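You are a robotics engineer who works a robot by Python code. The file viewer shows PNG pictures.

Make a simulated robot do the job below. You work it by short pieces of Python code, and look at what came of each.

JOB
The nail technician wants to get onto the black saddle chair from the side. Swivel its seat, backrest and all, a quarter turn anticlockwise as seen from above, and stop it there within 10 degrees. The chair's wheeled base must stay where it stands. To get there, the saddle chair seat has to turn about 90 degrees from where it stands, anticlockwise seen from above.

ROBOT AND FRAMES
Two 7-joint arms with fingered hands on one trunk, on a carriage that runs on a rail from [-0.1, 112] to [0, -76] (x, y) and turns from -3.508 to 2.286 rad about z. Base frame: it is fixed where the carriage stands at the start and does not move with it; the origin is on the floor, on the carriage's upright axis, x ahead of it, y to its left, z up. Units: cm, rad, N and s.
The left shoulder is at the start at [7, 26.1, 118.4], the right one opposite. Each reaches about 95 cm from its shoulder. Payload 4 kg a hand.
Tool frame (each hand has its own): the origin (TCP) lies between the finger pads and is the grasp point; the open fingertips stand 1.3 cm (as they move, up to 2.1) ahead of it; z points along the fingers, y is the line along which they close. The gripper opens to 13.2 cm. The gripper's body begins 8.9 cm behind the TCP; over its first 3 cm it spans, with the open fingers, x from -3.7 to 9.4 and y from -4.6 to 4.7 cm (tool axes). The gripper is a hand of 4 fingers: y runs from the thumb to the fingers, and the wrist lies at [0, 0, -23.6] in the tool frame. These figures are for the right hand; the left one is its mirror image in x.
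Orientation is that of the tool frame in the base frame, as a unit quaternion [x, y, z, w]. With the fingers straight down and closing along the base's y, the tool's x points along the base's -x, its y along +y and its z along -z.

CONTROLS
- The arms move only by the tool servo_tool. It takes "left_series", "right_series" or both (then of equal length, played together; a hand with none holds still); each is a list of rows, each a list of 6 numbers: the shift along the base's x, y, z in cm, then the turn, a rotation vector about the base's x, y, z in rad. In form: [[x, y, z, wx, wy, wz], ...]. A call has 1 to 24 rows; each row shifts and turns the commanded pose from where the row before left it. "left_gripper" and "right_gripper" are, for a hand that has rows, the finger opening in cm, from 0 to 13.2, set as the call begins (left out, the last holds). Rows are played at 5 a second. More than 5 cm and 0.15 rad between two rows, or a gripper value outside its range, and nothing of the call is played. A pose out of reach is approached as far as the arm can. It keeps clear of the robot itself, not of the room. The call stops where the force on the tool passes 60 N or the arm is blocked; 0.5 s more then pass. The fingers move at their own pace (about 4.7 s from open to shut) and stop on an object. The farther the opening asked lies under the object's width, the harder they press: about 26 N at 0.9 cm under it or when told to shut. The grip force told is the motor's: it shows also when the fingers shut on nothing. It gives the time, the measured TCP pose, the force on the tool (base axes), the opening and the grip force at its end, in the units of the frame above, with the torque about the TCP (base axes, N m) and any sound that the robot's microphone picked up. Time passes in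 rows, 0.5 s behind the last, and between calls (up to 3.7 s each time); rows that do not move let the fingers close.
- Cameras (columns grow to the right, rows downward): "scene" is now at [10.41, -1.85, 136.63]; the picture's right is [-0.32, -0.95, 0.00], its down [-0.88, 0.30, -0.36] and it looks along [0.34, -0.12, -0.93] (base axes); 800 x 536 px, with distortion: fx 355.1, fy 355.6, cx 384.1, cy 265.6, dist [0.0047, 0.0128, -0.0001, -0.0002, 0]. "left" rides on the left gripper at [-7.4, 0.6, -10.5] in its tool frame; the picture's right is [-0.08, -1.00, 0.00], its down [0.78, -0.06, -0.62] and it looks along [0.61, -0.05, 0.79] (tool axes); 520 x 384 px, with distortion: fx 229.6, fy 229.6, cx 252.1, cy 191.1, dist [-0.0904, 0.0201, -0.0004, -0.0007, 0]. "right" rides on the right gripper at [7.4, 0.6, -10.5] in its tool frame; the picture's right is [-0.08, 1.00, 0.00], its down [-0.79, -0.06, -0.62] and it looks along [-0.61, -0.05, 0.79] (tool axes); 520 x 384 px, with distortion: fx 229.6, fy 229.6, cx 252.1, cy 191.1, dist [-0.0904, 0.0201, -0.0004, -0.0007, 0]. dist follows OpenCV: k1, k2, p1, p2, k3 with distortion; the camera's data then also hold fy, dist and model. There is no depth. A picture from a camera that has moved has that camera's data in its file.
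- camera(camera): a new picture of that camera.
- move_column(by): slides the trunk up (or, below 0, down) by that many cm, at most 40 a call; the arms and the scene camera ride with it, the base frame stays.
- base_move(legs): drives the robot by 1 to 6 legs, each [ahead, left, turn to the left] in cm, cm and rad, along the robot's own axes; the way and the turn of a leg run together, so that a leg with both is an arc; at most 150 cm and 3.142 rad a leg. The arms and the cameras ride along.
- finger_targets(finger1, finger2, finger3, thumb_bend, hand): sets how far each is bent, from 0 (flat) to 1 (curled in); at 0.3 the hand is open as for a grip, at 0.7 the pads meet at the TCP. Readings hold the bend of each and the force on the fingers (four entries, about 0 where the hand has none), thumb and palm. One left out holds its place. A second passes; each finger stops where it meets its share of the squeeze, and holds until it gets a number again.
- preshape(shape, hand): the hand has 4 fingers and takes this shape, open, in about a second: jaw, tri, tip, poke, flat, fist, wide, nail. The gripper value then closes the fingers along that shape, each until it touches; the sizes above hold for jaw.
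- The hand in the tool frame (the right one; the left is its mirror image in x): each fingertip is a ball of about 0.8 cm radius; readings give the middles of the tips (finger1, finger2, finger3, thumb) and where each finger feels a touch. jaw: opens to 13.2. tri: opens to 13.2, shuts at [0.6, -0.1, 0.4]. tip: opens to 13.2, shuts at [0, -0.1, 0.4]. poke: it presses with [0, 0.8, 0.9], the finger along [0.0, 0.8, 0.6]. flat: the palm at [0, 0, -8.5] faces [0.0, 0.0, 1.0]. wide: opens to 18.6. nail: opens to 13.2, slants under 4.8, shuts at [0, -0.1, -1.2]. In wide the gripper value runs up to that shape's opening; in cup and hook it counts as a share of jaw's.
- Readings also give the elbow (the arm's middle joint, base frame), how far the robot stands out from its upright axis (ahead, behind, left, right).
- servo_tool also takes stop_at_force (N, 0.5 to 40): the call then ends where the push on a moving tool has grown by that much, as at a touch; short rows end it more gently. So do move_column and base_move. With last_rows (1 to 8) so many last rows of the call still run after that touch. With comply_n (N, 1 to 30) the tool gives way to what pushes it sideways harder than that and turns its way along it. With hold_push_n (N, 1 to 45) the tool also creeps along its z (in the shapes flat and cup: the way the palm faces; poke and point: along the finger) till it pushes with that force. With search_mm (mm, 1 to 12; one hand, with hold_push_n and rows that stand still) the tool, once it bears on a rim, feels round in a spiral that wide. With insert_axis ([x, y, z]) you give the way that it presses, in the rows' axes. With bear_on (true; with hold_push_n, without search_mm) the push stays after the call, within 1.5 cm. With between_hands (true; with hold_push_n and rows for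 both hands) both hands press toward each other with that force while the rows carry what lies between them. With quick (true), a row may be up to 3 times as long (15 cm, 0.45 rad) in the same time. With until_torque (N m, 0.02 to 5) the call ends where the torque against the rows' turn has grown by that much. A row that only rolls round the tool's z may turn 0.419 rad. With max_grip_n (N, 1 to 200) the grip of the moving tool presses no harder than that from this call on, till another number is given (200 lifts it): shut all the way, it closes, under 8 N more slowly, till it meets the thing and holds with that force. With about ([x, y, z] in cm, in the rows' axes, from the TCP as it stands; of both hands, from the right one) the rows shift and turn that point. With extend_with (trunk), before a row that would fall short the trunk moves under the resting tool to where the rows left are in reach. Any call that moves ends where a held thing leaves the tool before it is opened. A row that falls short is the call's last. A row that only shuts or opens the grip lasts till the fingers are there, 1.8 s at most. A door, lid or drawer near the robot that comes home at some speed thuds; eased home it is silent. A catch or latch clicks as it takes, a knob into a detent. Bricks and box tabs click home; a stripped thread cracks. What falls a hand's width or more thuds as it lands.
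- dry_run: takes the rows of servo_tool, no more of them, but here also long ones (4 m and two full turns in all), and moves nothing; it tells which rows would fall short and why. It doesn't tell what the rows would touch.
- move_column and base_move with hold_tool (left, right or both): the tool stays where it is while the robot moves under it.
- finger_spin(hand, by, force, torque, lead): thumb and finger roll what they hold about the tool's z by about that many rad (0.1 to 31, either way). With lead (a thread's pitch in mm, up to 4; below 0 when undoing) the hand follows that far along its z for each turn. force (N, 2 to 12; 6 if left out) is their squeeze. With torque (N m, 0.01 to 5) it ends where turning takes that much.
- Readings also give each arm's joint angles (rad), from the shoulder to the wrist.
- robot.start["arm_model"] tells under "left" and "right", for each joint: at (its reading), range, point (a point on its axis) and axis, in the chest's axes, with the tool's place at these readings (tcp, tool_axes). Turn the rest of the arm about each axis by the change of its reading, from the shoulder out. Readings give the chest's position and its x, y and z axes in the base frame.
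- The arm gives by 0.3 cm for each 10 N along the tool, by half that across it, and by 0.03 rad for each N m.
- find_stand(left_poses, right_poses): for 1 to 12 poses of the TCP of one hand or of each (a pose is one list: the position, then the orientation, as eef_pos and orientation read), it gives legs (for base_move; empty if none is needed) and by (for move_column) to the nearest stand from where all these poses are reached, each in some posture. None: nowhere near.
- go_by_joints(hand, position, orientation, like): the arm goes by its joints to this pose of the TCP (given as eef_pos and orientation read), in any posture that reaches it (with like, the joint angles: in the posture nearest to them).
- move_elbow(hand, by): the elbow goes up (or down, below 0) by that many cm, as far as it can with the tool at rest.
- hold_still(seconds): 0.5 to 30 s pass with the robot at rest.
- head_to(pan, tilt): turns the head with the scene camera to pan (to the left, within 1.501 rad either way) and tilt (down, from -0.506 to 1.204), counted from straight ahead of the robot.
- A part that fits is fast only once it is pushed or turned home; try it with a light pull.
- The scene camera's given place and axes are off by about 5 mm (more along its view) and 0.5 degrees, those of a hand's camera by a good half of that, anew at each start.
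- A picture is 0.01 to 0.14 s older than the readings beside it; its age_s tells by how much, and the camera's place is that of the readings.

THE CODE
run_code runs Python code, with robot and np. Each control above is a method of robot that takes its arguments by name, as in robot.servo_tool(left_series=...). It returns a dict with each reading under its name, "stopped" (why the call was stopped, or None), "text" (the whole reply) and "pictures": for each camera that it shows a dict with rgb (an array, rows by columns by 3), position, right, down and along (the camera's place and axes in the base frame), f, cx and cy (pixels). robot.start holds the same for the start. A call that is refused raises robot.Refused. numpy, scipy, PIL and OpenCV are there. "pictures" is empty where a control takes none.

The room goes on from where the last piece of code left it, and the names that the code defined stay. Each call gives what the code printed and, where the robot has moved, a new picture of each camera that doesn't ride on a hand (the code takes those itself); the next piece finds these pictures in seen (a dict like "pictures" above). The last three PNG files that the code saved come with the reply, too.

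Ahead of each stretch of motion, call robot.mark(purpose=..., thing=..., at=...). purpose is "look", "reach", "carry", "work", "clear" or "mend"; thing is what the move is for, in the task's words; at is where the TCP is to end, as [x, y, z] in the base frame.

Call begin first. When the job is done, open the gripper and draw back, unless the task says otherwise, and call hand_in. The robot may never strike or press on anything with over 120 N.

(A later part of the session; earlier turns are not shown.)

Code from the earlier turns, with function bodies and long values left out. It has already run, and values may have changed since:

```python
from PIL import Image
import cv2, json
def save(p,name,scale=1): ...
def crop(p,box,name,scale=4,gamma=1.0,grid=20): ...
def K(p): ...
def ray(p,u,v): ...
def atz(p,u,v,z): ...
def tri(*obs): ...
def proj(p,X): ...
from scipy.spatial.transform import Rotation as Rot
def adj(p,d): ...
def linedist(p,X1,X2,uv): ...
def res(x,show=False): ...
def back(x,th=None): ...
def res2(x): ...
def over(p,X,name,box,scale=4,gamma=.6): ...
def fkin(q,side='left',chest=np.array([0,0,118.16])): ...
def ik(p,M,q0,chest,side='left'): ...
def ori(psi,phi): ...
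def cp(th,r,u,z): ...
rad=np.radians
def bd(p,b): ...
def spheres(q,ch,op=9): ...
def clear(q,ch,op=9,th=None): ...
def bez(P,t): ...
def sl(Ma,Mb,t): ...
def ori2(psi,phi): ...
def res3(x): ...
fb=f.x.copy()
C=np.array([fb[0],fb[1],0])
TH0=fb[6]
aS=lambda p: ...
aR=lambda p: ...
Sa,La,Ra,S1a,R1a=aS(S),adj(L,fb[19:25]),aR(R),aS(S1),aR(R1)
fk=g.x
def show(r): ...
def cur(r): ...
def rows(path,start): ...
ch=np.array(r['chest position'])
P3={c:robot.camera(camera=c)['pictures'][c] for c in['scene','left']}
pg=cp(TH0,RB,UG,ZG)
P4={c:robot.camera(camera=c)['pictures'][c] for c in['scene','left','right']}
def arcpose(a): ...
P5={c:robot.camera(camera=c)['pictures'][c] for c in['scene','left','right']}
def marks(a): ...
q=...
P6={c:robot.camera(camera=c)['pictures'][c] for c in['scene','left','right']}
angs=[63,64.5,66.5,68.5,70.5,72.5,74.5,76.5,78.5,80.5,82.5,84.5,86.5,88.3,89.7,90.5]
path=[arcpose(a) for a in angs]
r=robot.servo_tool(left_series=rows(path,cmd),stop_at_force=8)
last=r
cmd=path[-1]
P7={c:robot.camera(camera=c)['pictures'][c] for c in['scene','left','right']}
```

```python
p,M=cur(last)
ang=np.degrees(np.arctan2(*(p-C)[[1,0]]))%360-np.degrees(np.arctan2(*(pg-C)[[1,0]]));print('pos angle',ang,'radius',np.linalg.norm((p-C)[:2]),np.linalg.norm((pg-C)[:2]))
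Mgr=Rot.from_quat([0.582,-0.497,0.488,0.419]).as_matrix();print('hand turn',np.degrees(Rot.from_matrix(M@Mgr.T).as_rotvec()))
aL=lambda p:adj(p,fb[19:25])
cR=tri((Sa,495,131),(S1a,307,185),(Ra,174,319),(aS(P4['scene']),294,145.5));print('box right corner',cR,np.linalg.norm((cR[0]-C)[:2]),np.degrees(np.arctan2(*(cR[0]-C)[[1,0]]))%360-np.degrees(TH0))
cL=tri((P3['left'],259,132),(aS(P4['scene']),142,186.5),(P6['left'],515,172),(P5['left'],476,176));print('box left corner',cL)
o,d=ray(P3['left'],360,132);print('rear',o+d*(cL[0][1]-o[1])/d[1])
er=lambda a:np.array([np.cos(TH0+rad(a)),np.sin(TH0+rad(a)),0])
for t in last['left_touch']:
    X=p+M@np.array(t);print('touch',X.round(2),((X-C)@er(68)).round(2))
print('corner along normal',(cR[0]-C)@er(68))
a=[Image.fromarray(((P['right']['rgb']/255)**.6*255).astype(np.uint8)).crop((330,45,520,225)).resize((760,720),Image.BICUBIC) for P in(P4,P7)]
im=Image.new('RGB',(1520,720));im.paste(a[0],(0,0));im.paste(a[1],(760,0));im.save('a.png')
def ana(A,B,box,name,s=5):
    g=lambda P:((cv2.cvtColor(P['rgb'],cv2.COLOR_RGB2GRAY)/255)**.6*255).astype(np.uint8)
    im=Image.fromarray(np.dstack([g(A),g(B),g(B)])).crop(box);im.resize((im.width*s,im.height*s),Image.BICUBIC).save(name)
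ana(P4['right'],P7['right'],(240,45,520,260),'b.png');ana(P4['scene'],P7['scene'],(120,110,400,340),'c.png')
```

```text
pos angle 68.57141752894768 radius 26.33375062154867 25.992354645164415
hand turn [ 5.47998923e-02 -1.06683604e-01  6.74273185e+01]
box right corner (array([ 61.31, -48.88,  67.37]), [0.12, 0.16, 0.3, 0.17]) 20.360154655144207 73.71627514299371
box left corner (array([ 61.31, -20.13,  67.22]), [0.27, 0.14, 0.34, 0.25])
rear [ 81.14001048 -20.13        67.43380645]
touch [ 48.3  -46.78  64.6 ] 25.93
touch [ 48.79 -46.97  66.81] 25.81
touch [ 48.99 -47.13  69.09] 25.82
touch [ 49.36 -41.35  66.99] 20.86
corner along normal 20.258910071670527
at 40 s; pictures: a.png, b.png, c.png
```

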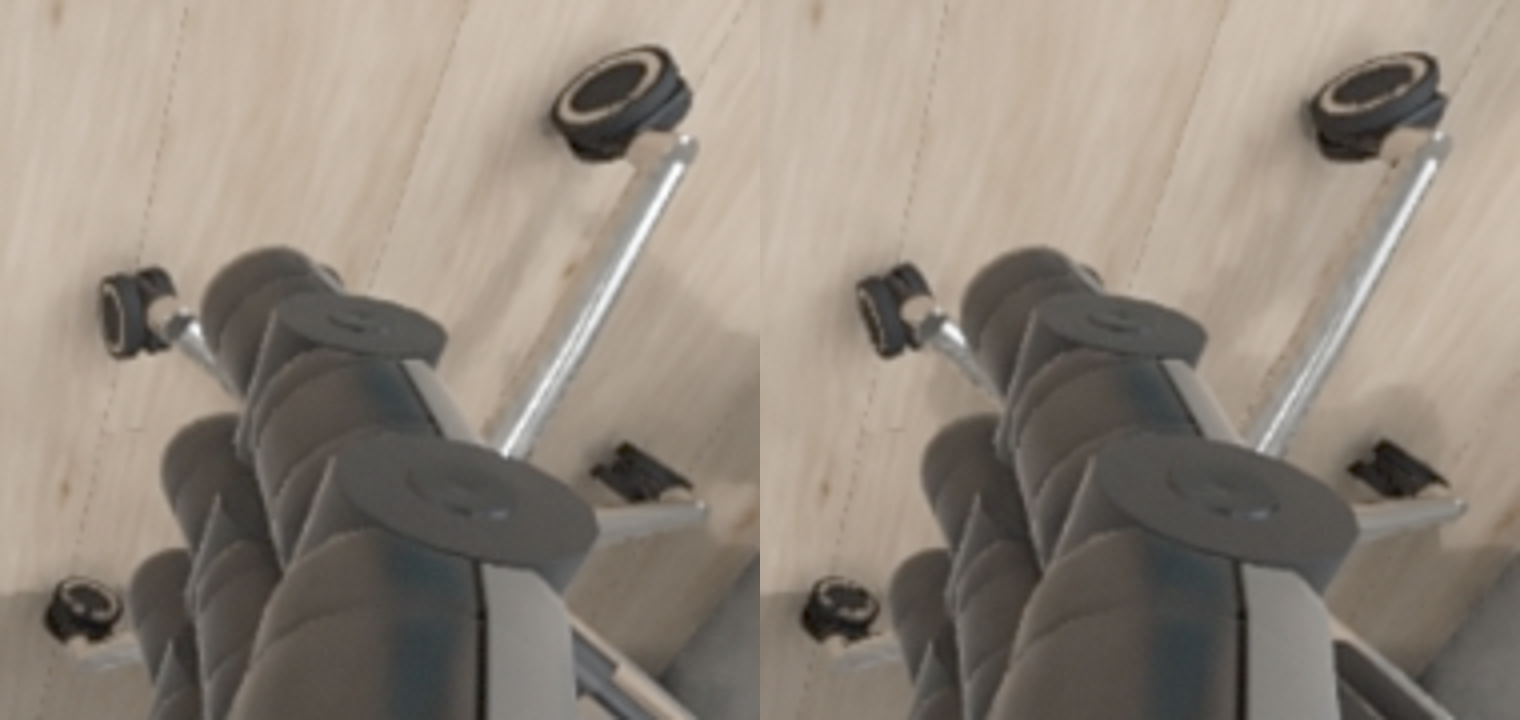

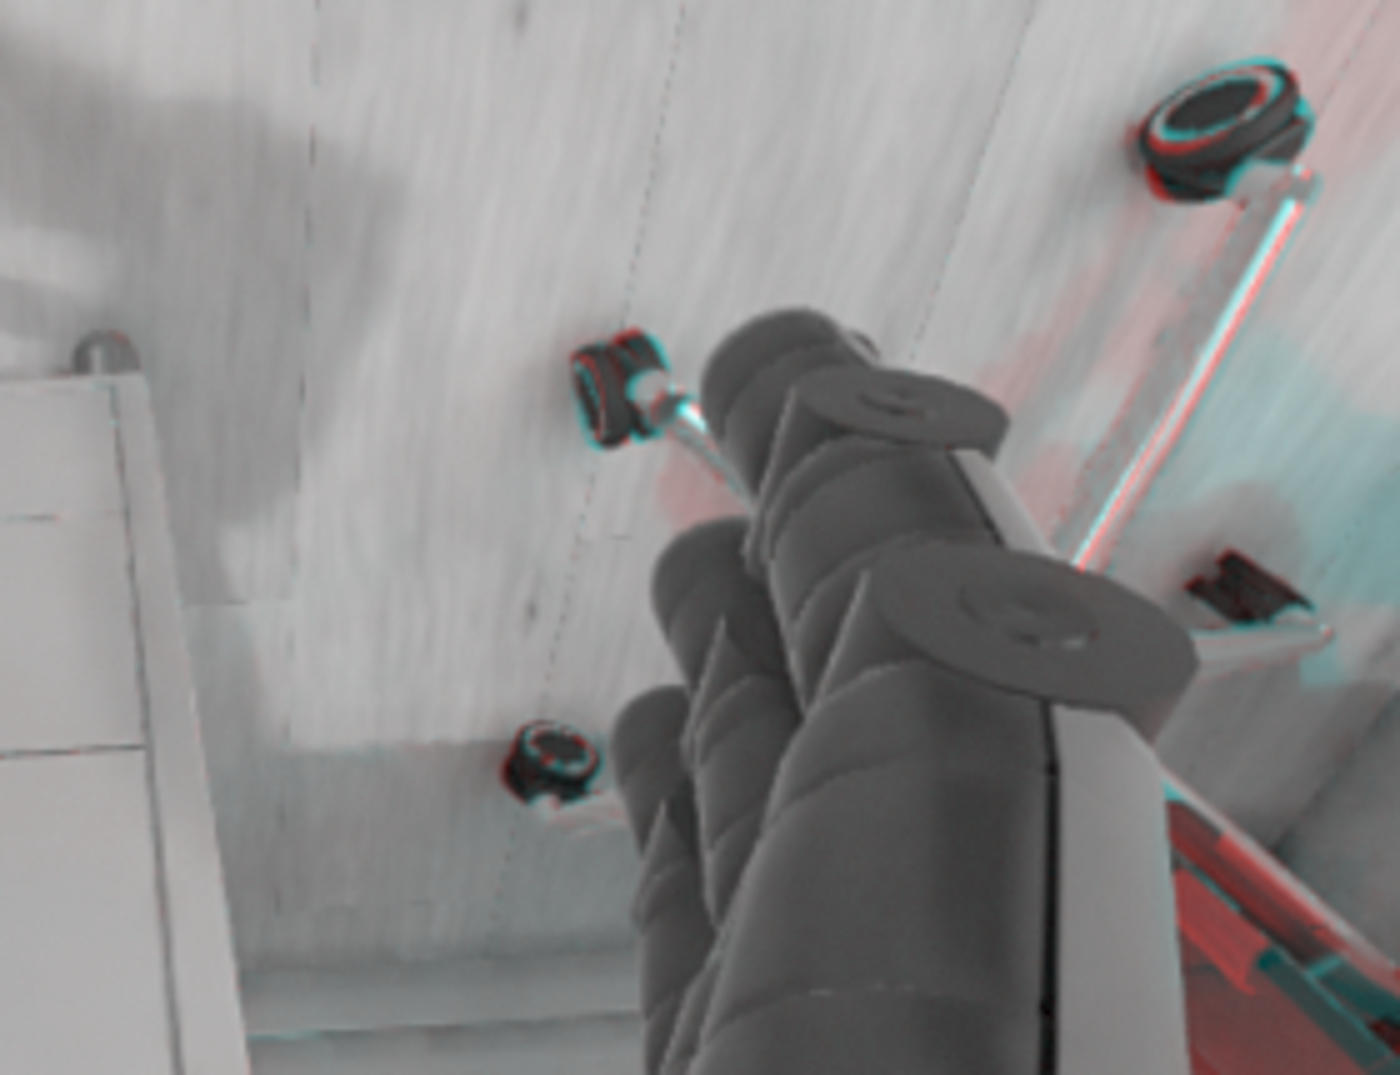

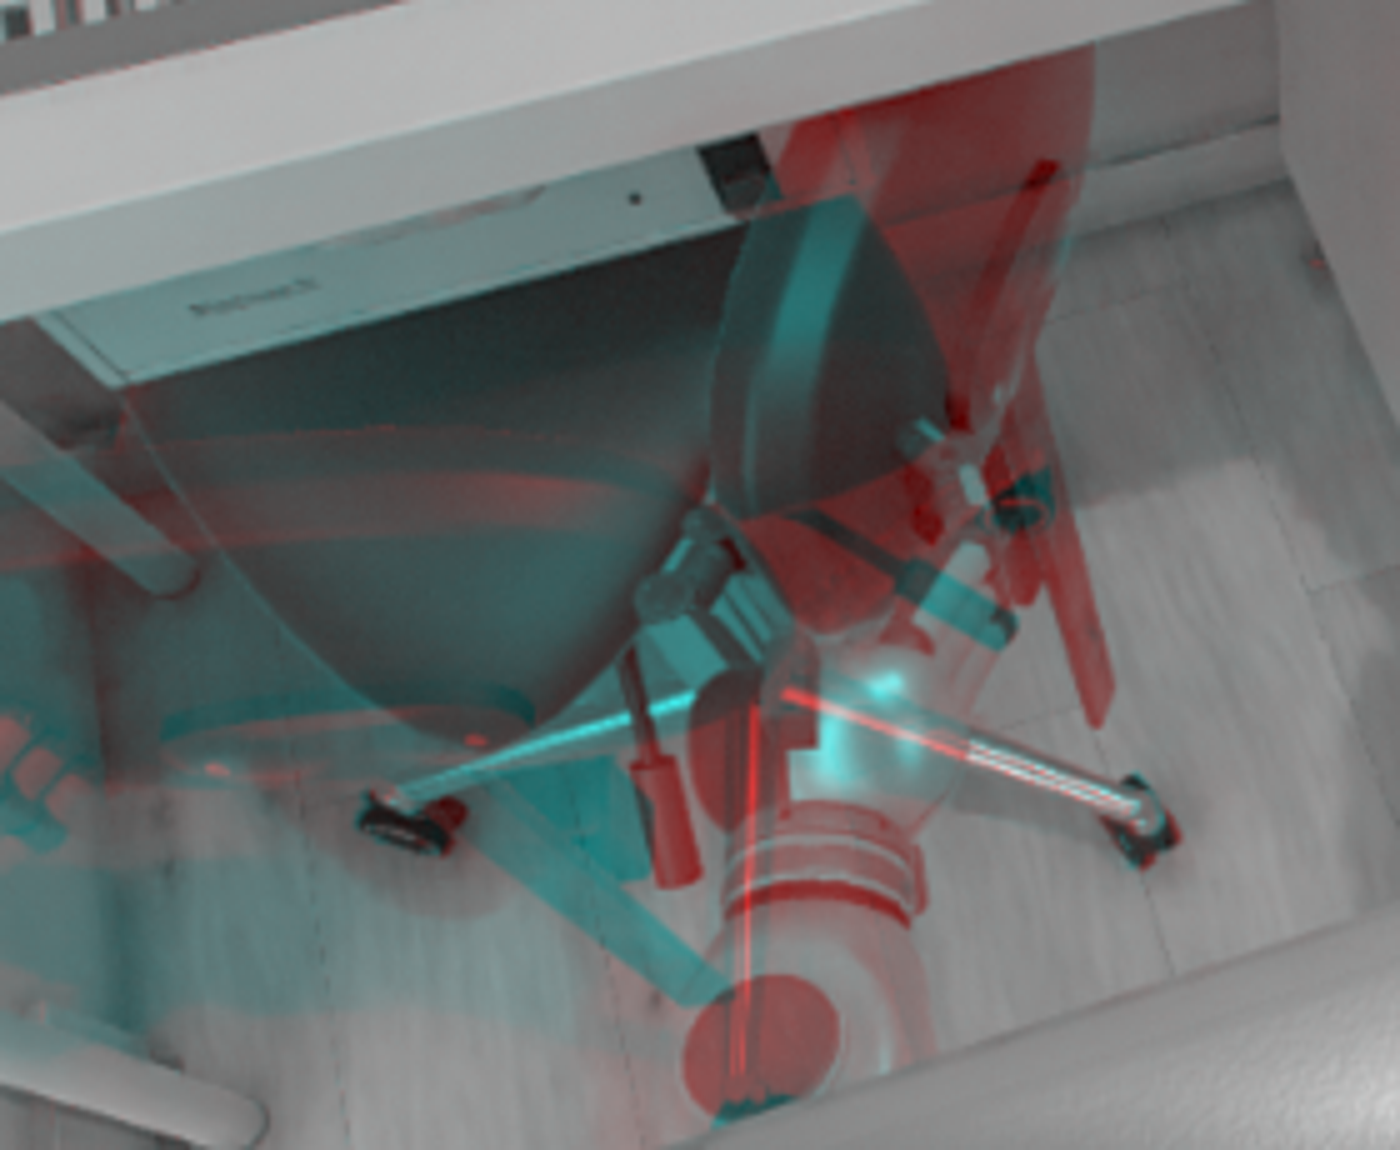

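```python
p7,M7=cur(last);C2=C+[-0.05,-0.5,0];out=er(73.7)
da=[0.5,1.5,3,4.5,6,7.5,9,10.5,12,13.5,15,16.5,18,19.5,21,22.1,22.8]
off=[.12,.24,.3,.3,.3,.3,.3,.3,.3,.27,.22,.16,.1,.05,0,0,0]
path=[]
for a,o in zip(da,off):
    Rz=Rot.from_rotvec([0,0,rad(a)]).as_matrix();path.append((C2+Rz@(p7-C2)+o*out,Rz@M7))
rw=rows(path,(p7,M7));d=robot.dry_run(left_series=rw)['text'];print(d);assert 'every row' in d
robot.mark(purpose='work',thing='saddle chair seat',at=[float(v) for v in path[-1][0].round(1)])
r=robot.servo_tool(left_series=rw,stop_at_force=16);last=r;show(r);print(path[-1][0]);print([l for l in r['text'].split('\n') if 'sound' in l or 'hear' in l])
print('hand turn',np.degrees(Rot.from_matrix(cur(r)[1]@Mgr.T).as_rotvec()))
P8={c:robot.camera(camera=c)['pictures'][c] for c in['scene','left','right']}
over(aS(P8['scene']),marks(90),'a.png',(100,80,480,380),4,.6)
crop(P8['left'],(0,0,520,384),'b.png',2,.6);ana(P4['right'],P8['right'],(240,45,520,260),'c.png',4)
```

```text
every row is in reach
left fingertips at the last pose, as now bent (base frame): [[56.0, -54.9, 64.6], [56.5, -55.0, 66.8], [56.7, -55.1, 69.1], [55.0, -48.3, 66.8]]
stopped None
time_s 44.2
left_eef_pos [55.43, -52.54, 66.98]
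left_orientation [0.763, 0.059, 0.642, -0.05]
left_wrist_force [-0.7, -3.6, 0.1]
left_moment [-0.01, -0.01, -0.41]
left_grip_width 5.08
left_finger_force 19.8
left_finger forces [7.0, 7.7, 8.0, 0.1, 20.0, 0.0]
left_fingertips [[-2.34, 2.69, 0.48], [0.04, 2.84, 0.57], [2.32, 2.93, 0.39], [0.02, -4.05, 0.36]]
left_joint angles [0.131, -0.112, -1.005, 1.361, -1.353, -1.159, -0.024]
left_elbow [13.41, -28.53, 69.16]
chest position [0.1, -47.98, 105.35]
[ 55.36725936 -52.30044593  66.98      ]
[]
hand turn [ 0.11850846 -0.18189966 89.98839737]
at 44 s; pictures: scene, a.png, b.png, c.png
```

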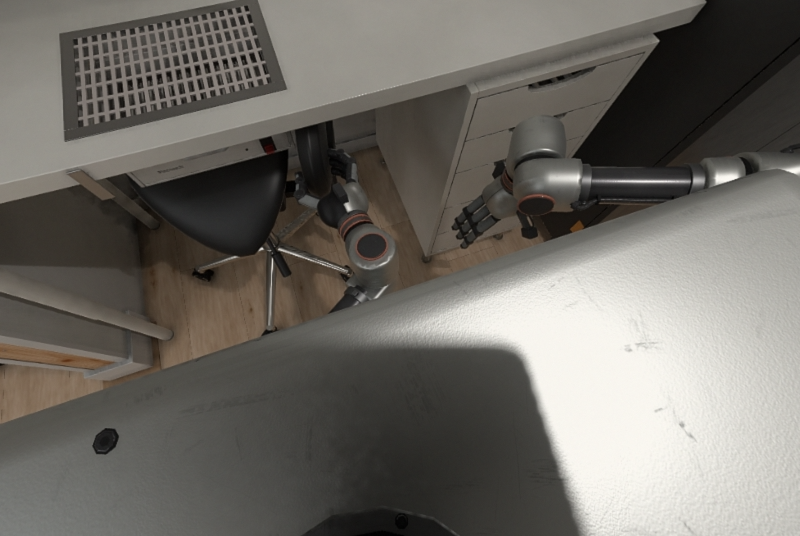

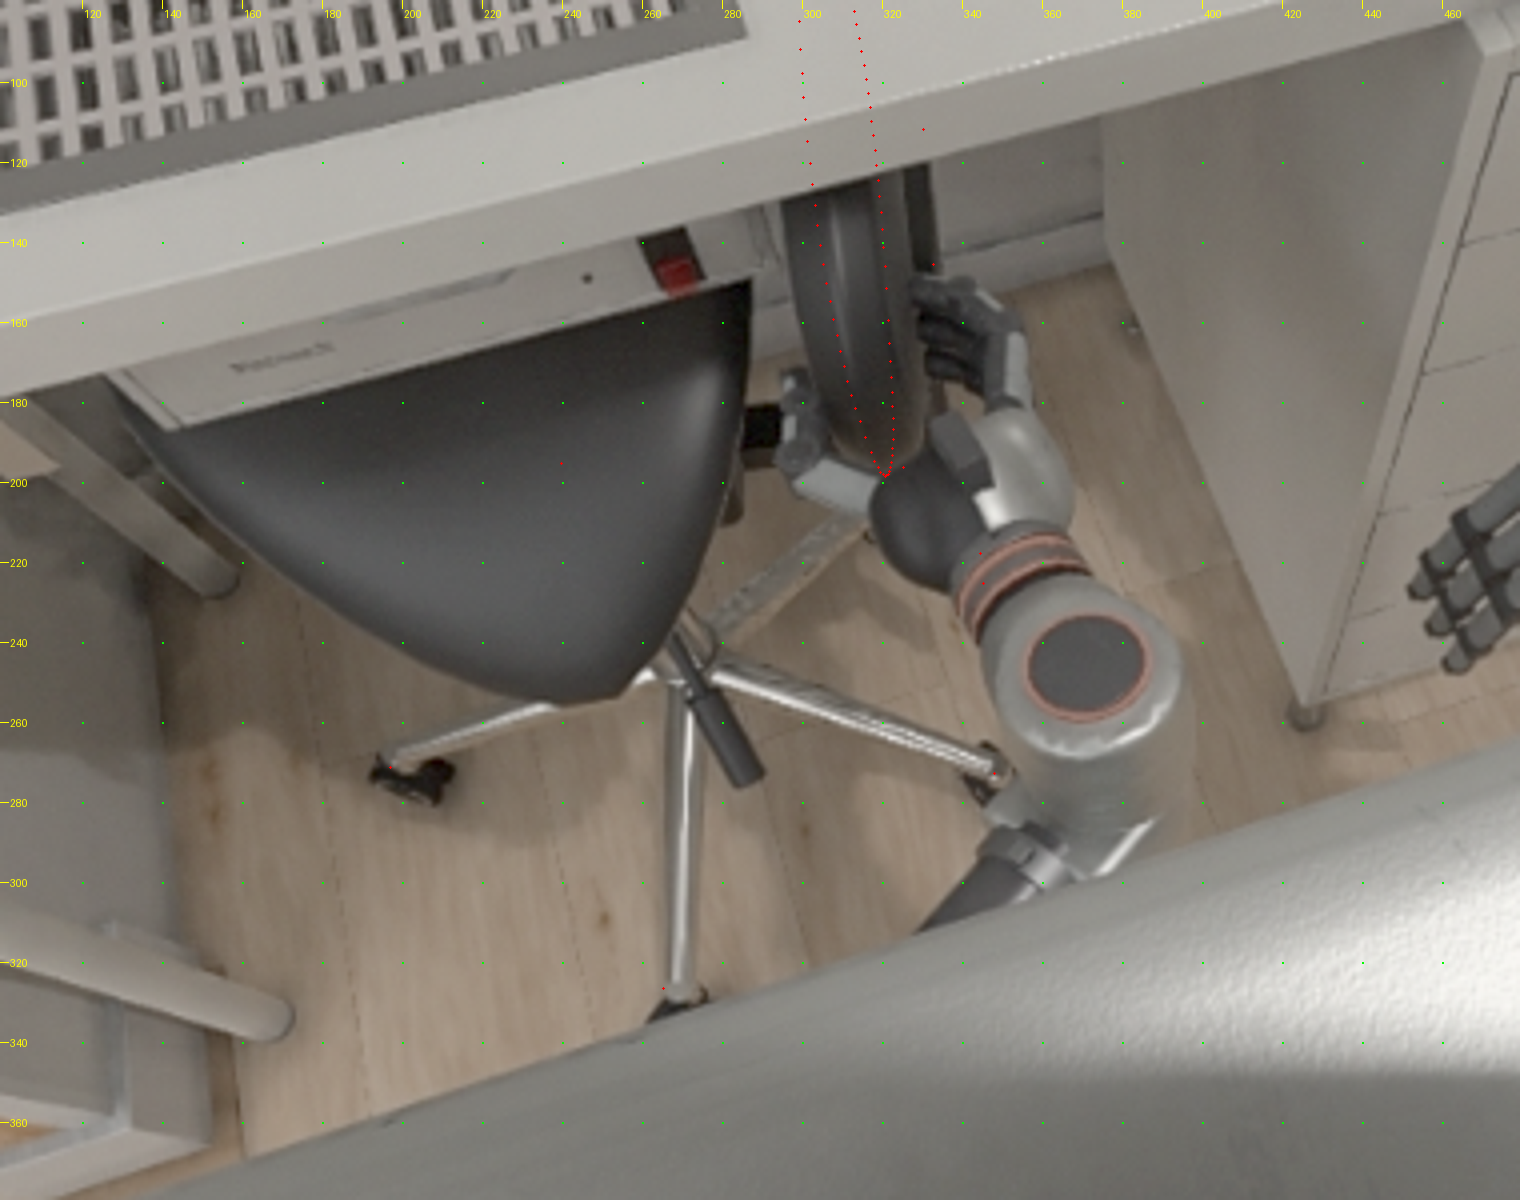

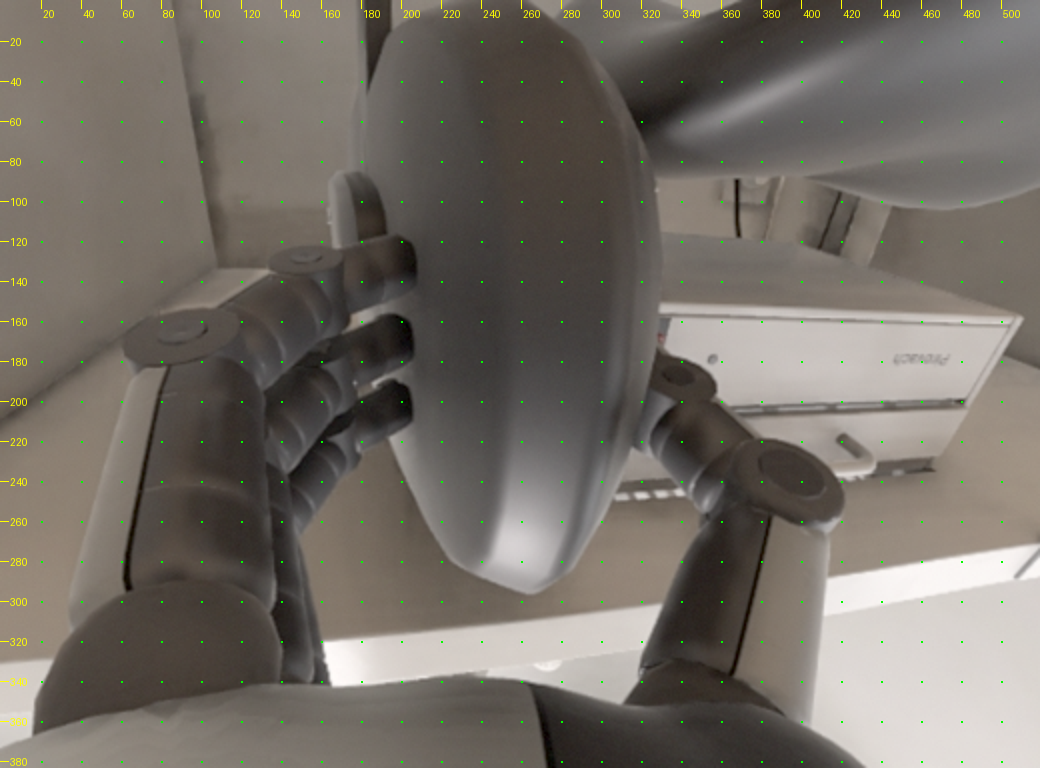

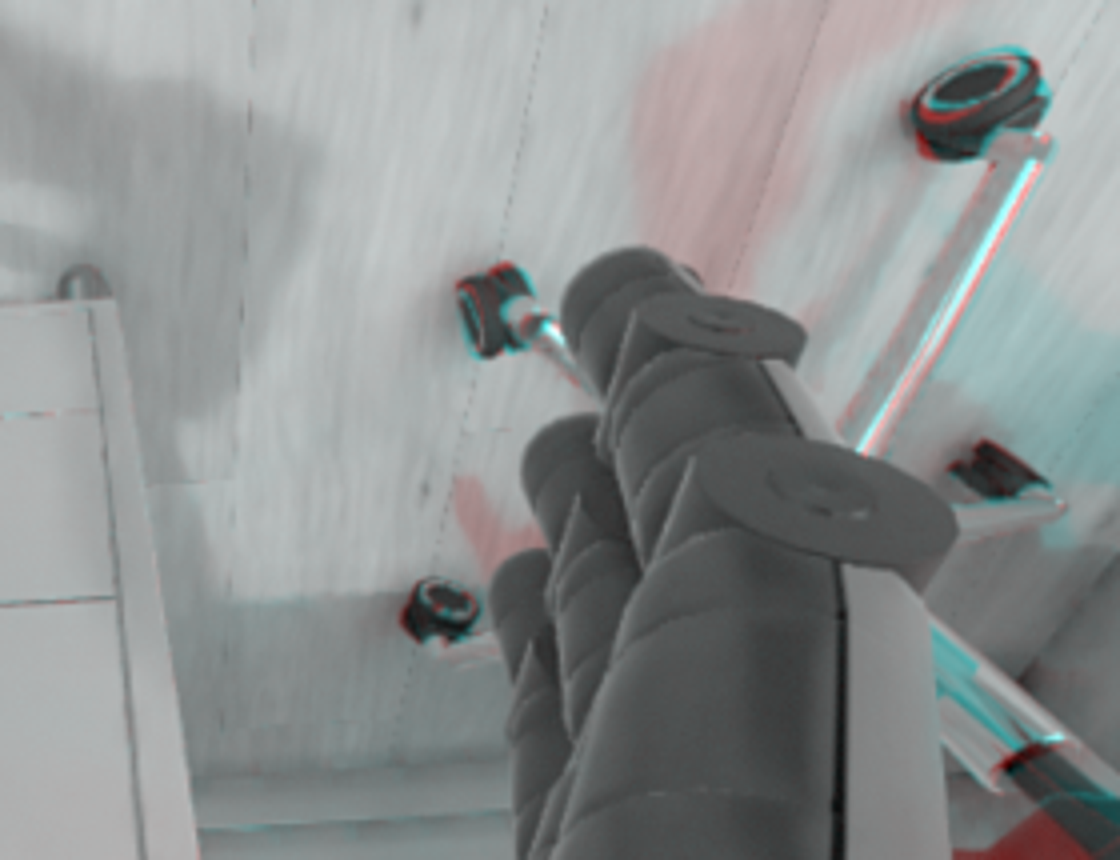

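```python
p8,M8=cur(last)
ts=np.linspace(0,1,13)[1:];ts=0.4*ts+0.6*(3*ts**2-2*ts**3)
pe=p8+[-15,5.5,1.5];Me=Rot.from_rotvec([0,0,rad(-20)]).as_matrix()@M8
path=[(bez([p8,p8+[-9,1.2,0],pe],t),sl(M8,Me,t)) for t in ts]
rw=rows(path,(p8,M8));d=robot.dry_run(left_series=rw)['text'];print(d);assert 'every row' in d
X=back(fk,TH0+rad(90))+[0,-.7,0]
g=min(np.linalg.norm(X-(p+M@np.array(t)),axis=1).min()-.8 for p,M in path for t in([-2.3,6,.6],[0,6,.6],[2.3,6,.6],[0,-6.3,.4]));print('gap',g);assert g>1.8
robot.mark(purpose='clear',thing='saddle chair backrest',at=[float(v) for v in pe.round(1)])
r=robot.servo_tool(left_series=[[0]*6]*2,left_gripper=11);show(r)
assert r['left_grip_width']>9
r=robot.servo_tool(left_series=rw,left_gripper=13.2);last=r;show(r)
P9={c:robot.camera(camera=c)['pictures'][c] for c in['scene','left','right']}
over(aS(P9['scene']),marks(90),'a.png',(100,80,480,380),4,.6)
over(P9['left'],X,'b.png',(0,0,520,384),2,.6);ana(P8['scene'],P9['scene'],(120,110,400,340),'c.png',4)
```

```text
every row is in reach
left fingertips at the last pose, as now bent (base frame): [[40.0, -49.4, 66.1], [40.5, -49.7, 68.3], [40.7, -49.8, 70.6], [41.4, -42.9, 68.3]]
gap 2.4582804011978565
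stopped None
time_s 46.2
left_eef_pos [55.38, -52.24, 66.88]
left_orientation [0.763, 0.064, 0.641, -0.053]
left_wrist_force [-0.5, -0.2, 0.6]
left_moment [-0.01, -0.01, -0.01]
left_grip_width 11.05
left_finger_force 0.1
left_finger forces [0.0, 0.0, 0.0, 0.0, 0.0, 0.0]
left_fingertips [[-2.38, 6.32, 0.54], [0.04, 6.34, 0.48], [2.25, 6.25, 0.51], [-0.02, -6.39, 0.39]]
left_joint angles [0.133, -0.117, -1.002, 1.354, -1.356, -1.168, -0.023]
left_elbow [13.5, -29.06, 68.97]
chest position [0.11, -47.95, 105.36]
stopped None
time_s 49.0
left_eef_pos [40.51, -46.88, 68.52]
left_orientation [0.764, -0.069, 0.639, 0.055]
left_wrist_force [-0.1, -0.6, 0.0]
left_moment [0.0, 0.01, -0.02]
left_grip_width 13.17
left_finger_force 0.0
left_finger forces [0.0, 0.0, 0.0, 0.0, 0.0, 0.0]
left_fingertips [[-2.27, 7.36, 0.53], [0.11, 7.4, 0.45], [2.3, 7.42, 0.5], [0.01, -7.66, 0.36]]
left_joint angles [-0.129, 0.328, -1.155, 1.925, -1.347, -1.012, -0.12]
left_elbow [3.68, -12.62, 69.35]
chest position [0.1, -47.94, 105.35]
at 49 s; pictures: scene, a.png, b.png, c.png
```

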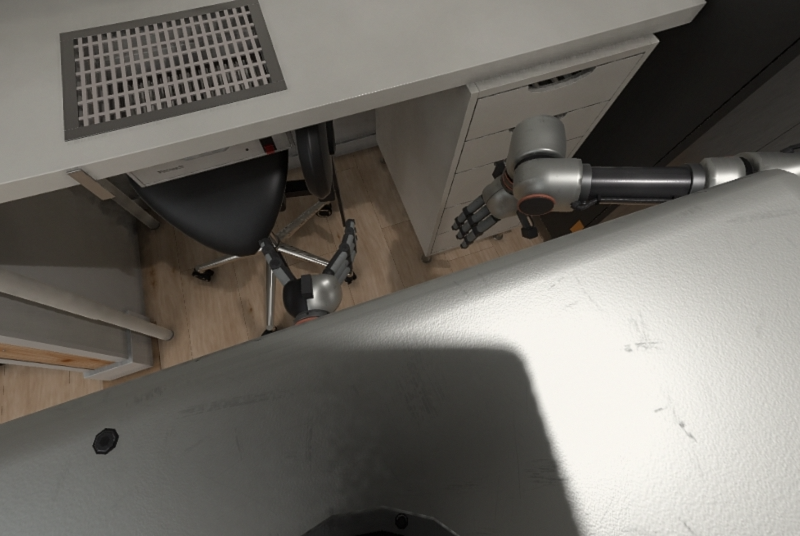

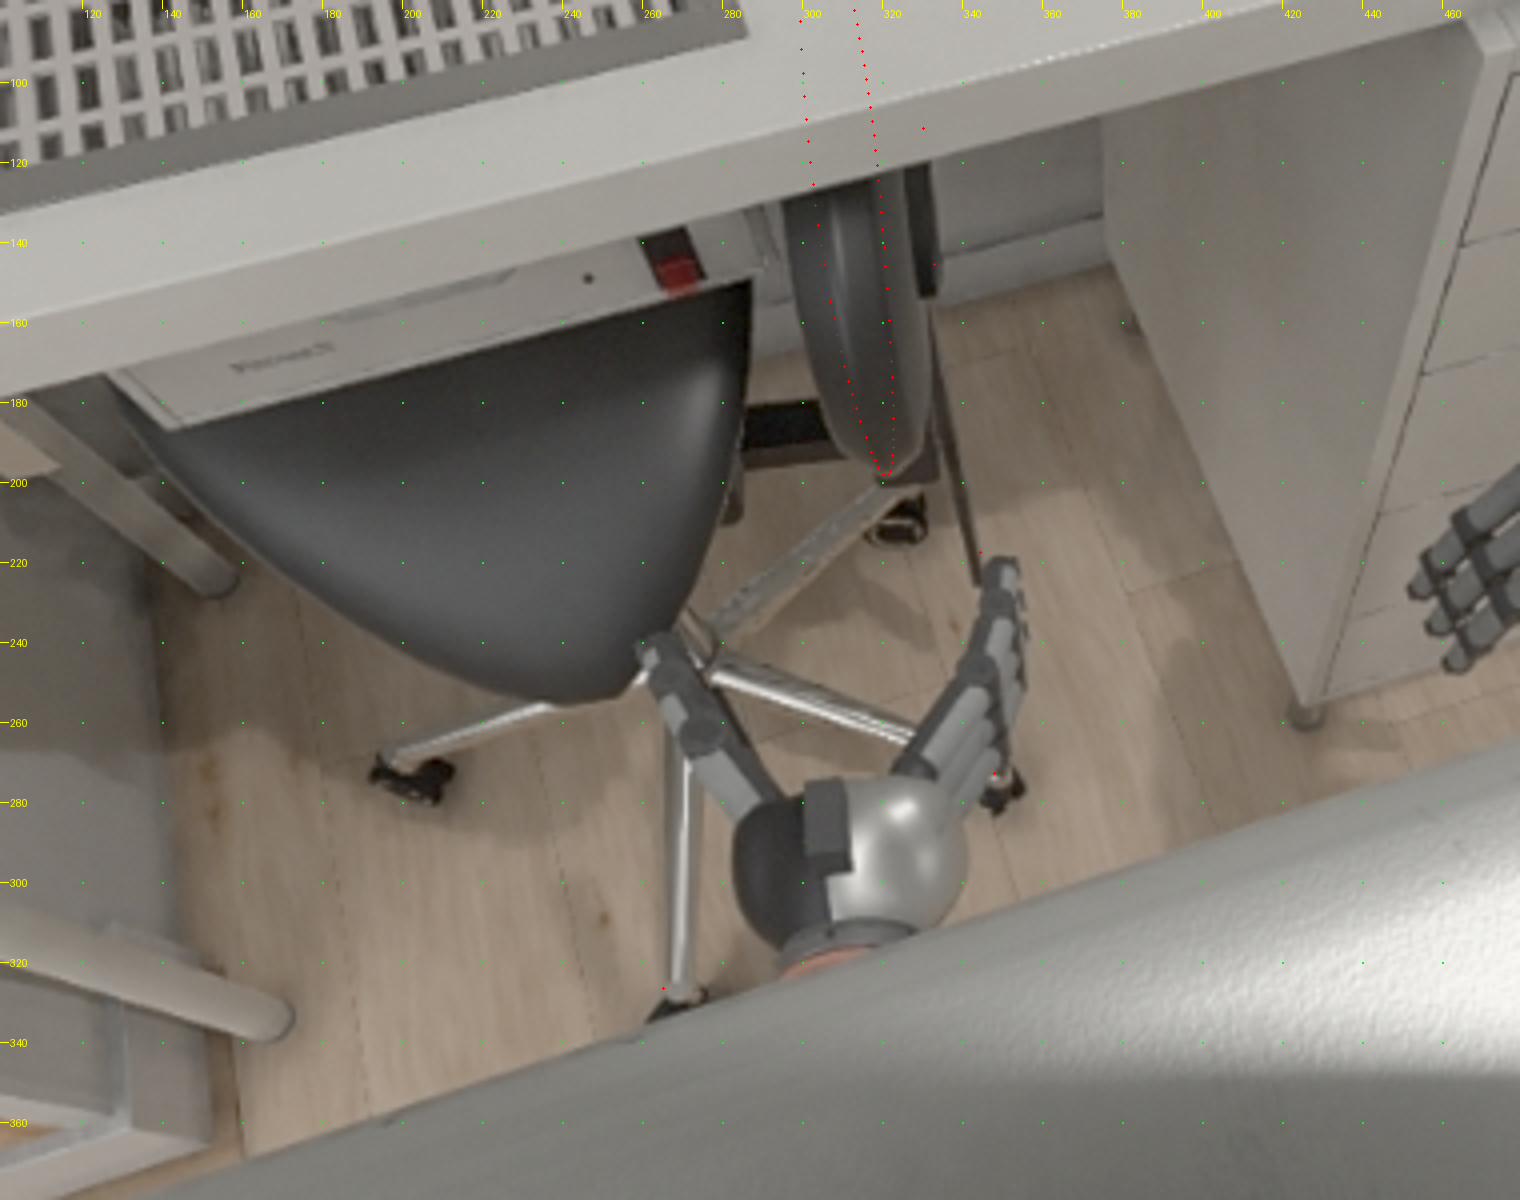

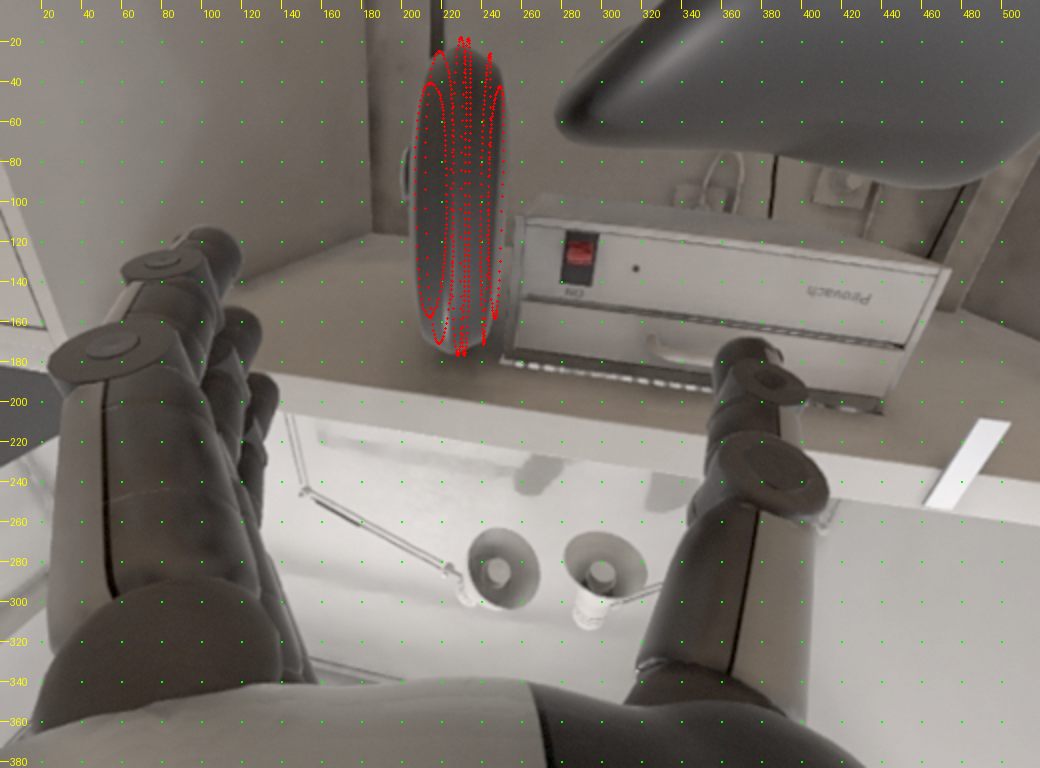

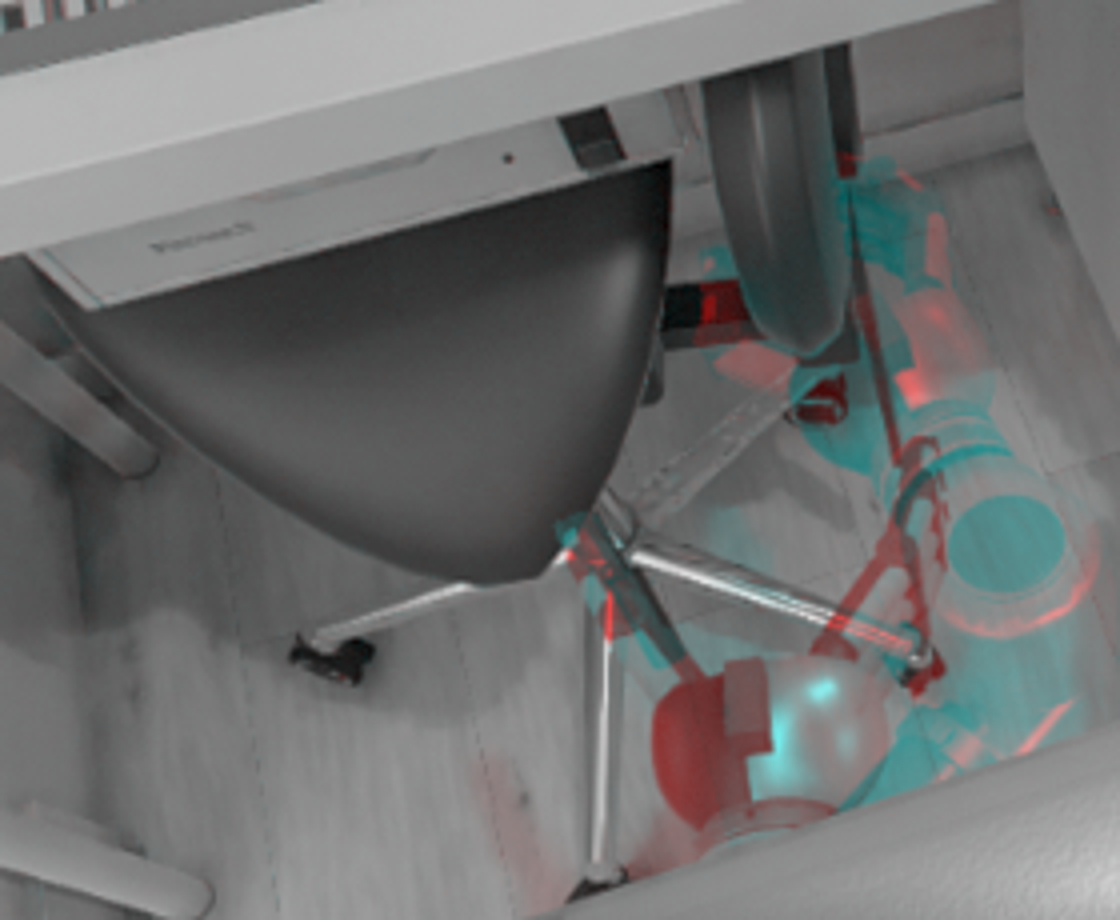

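Request:
hand_in()

```text
Handed in.
```

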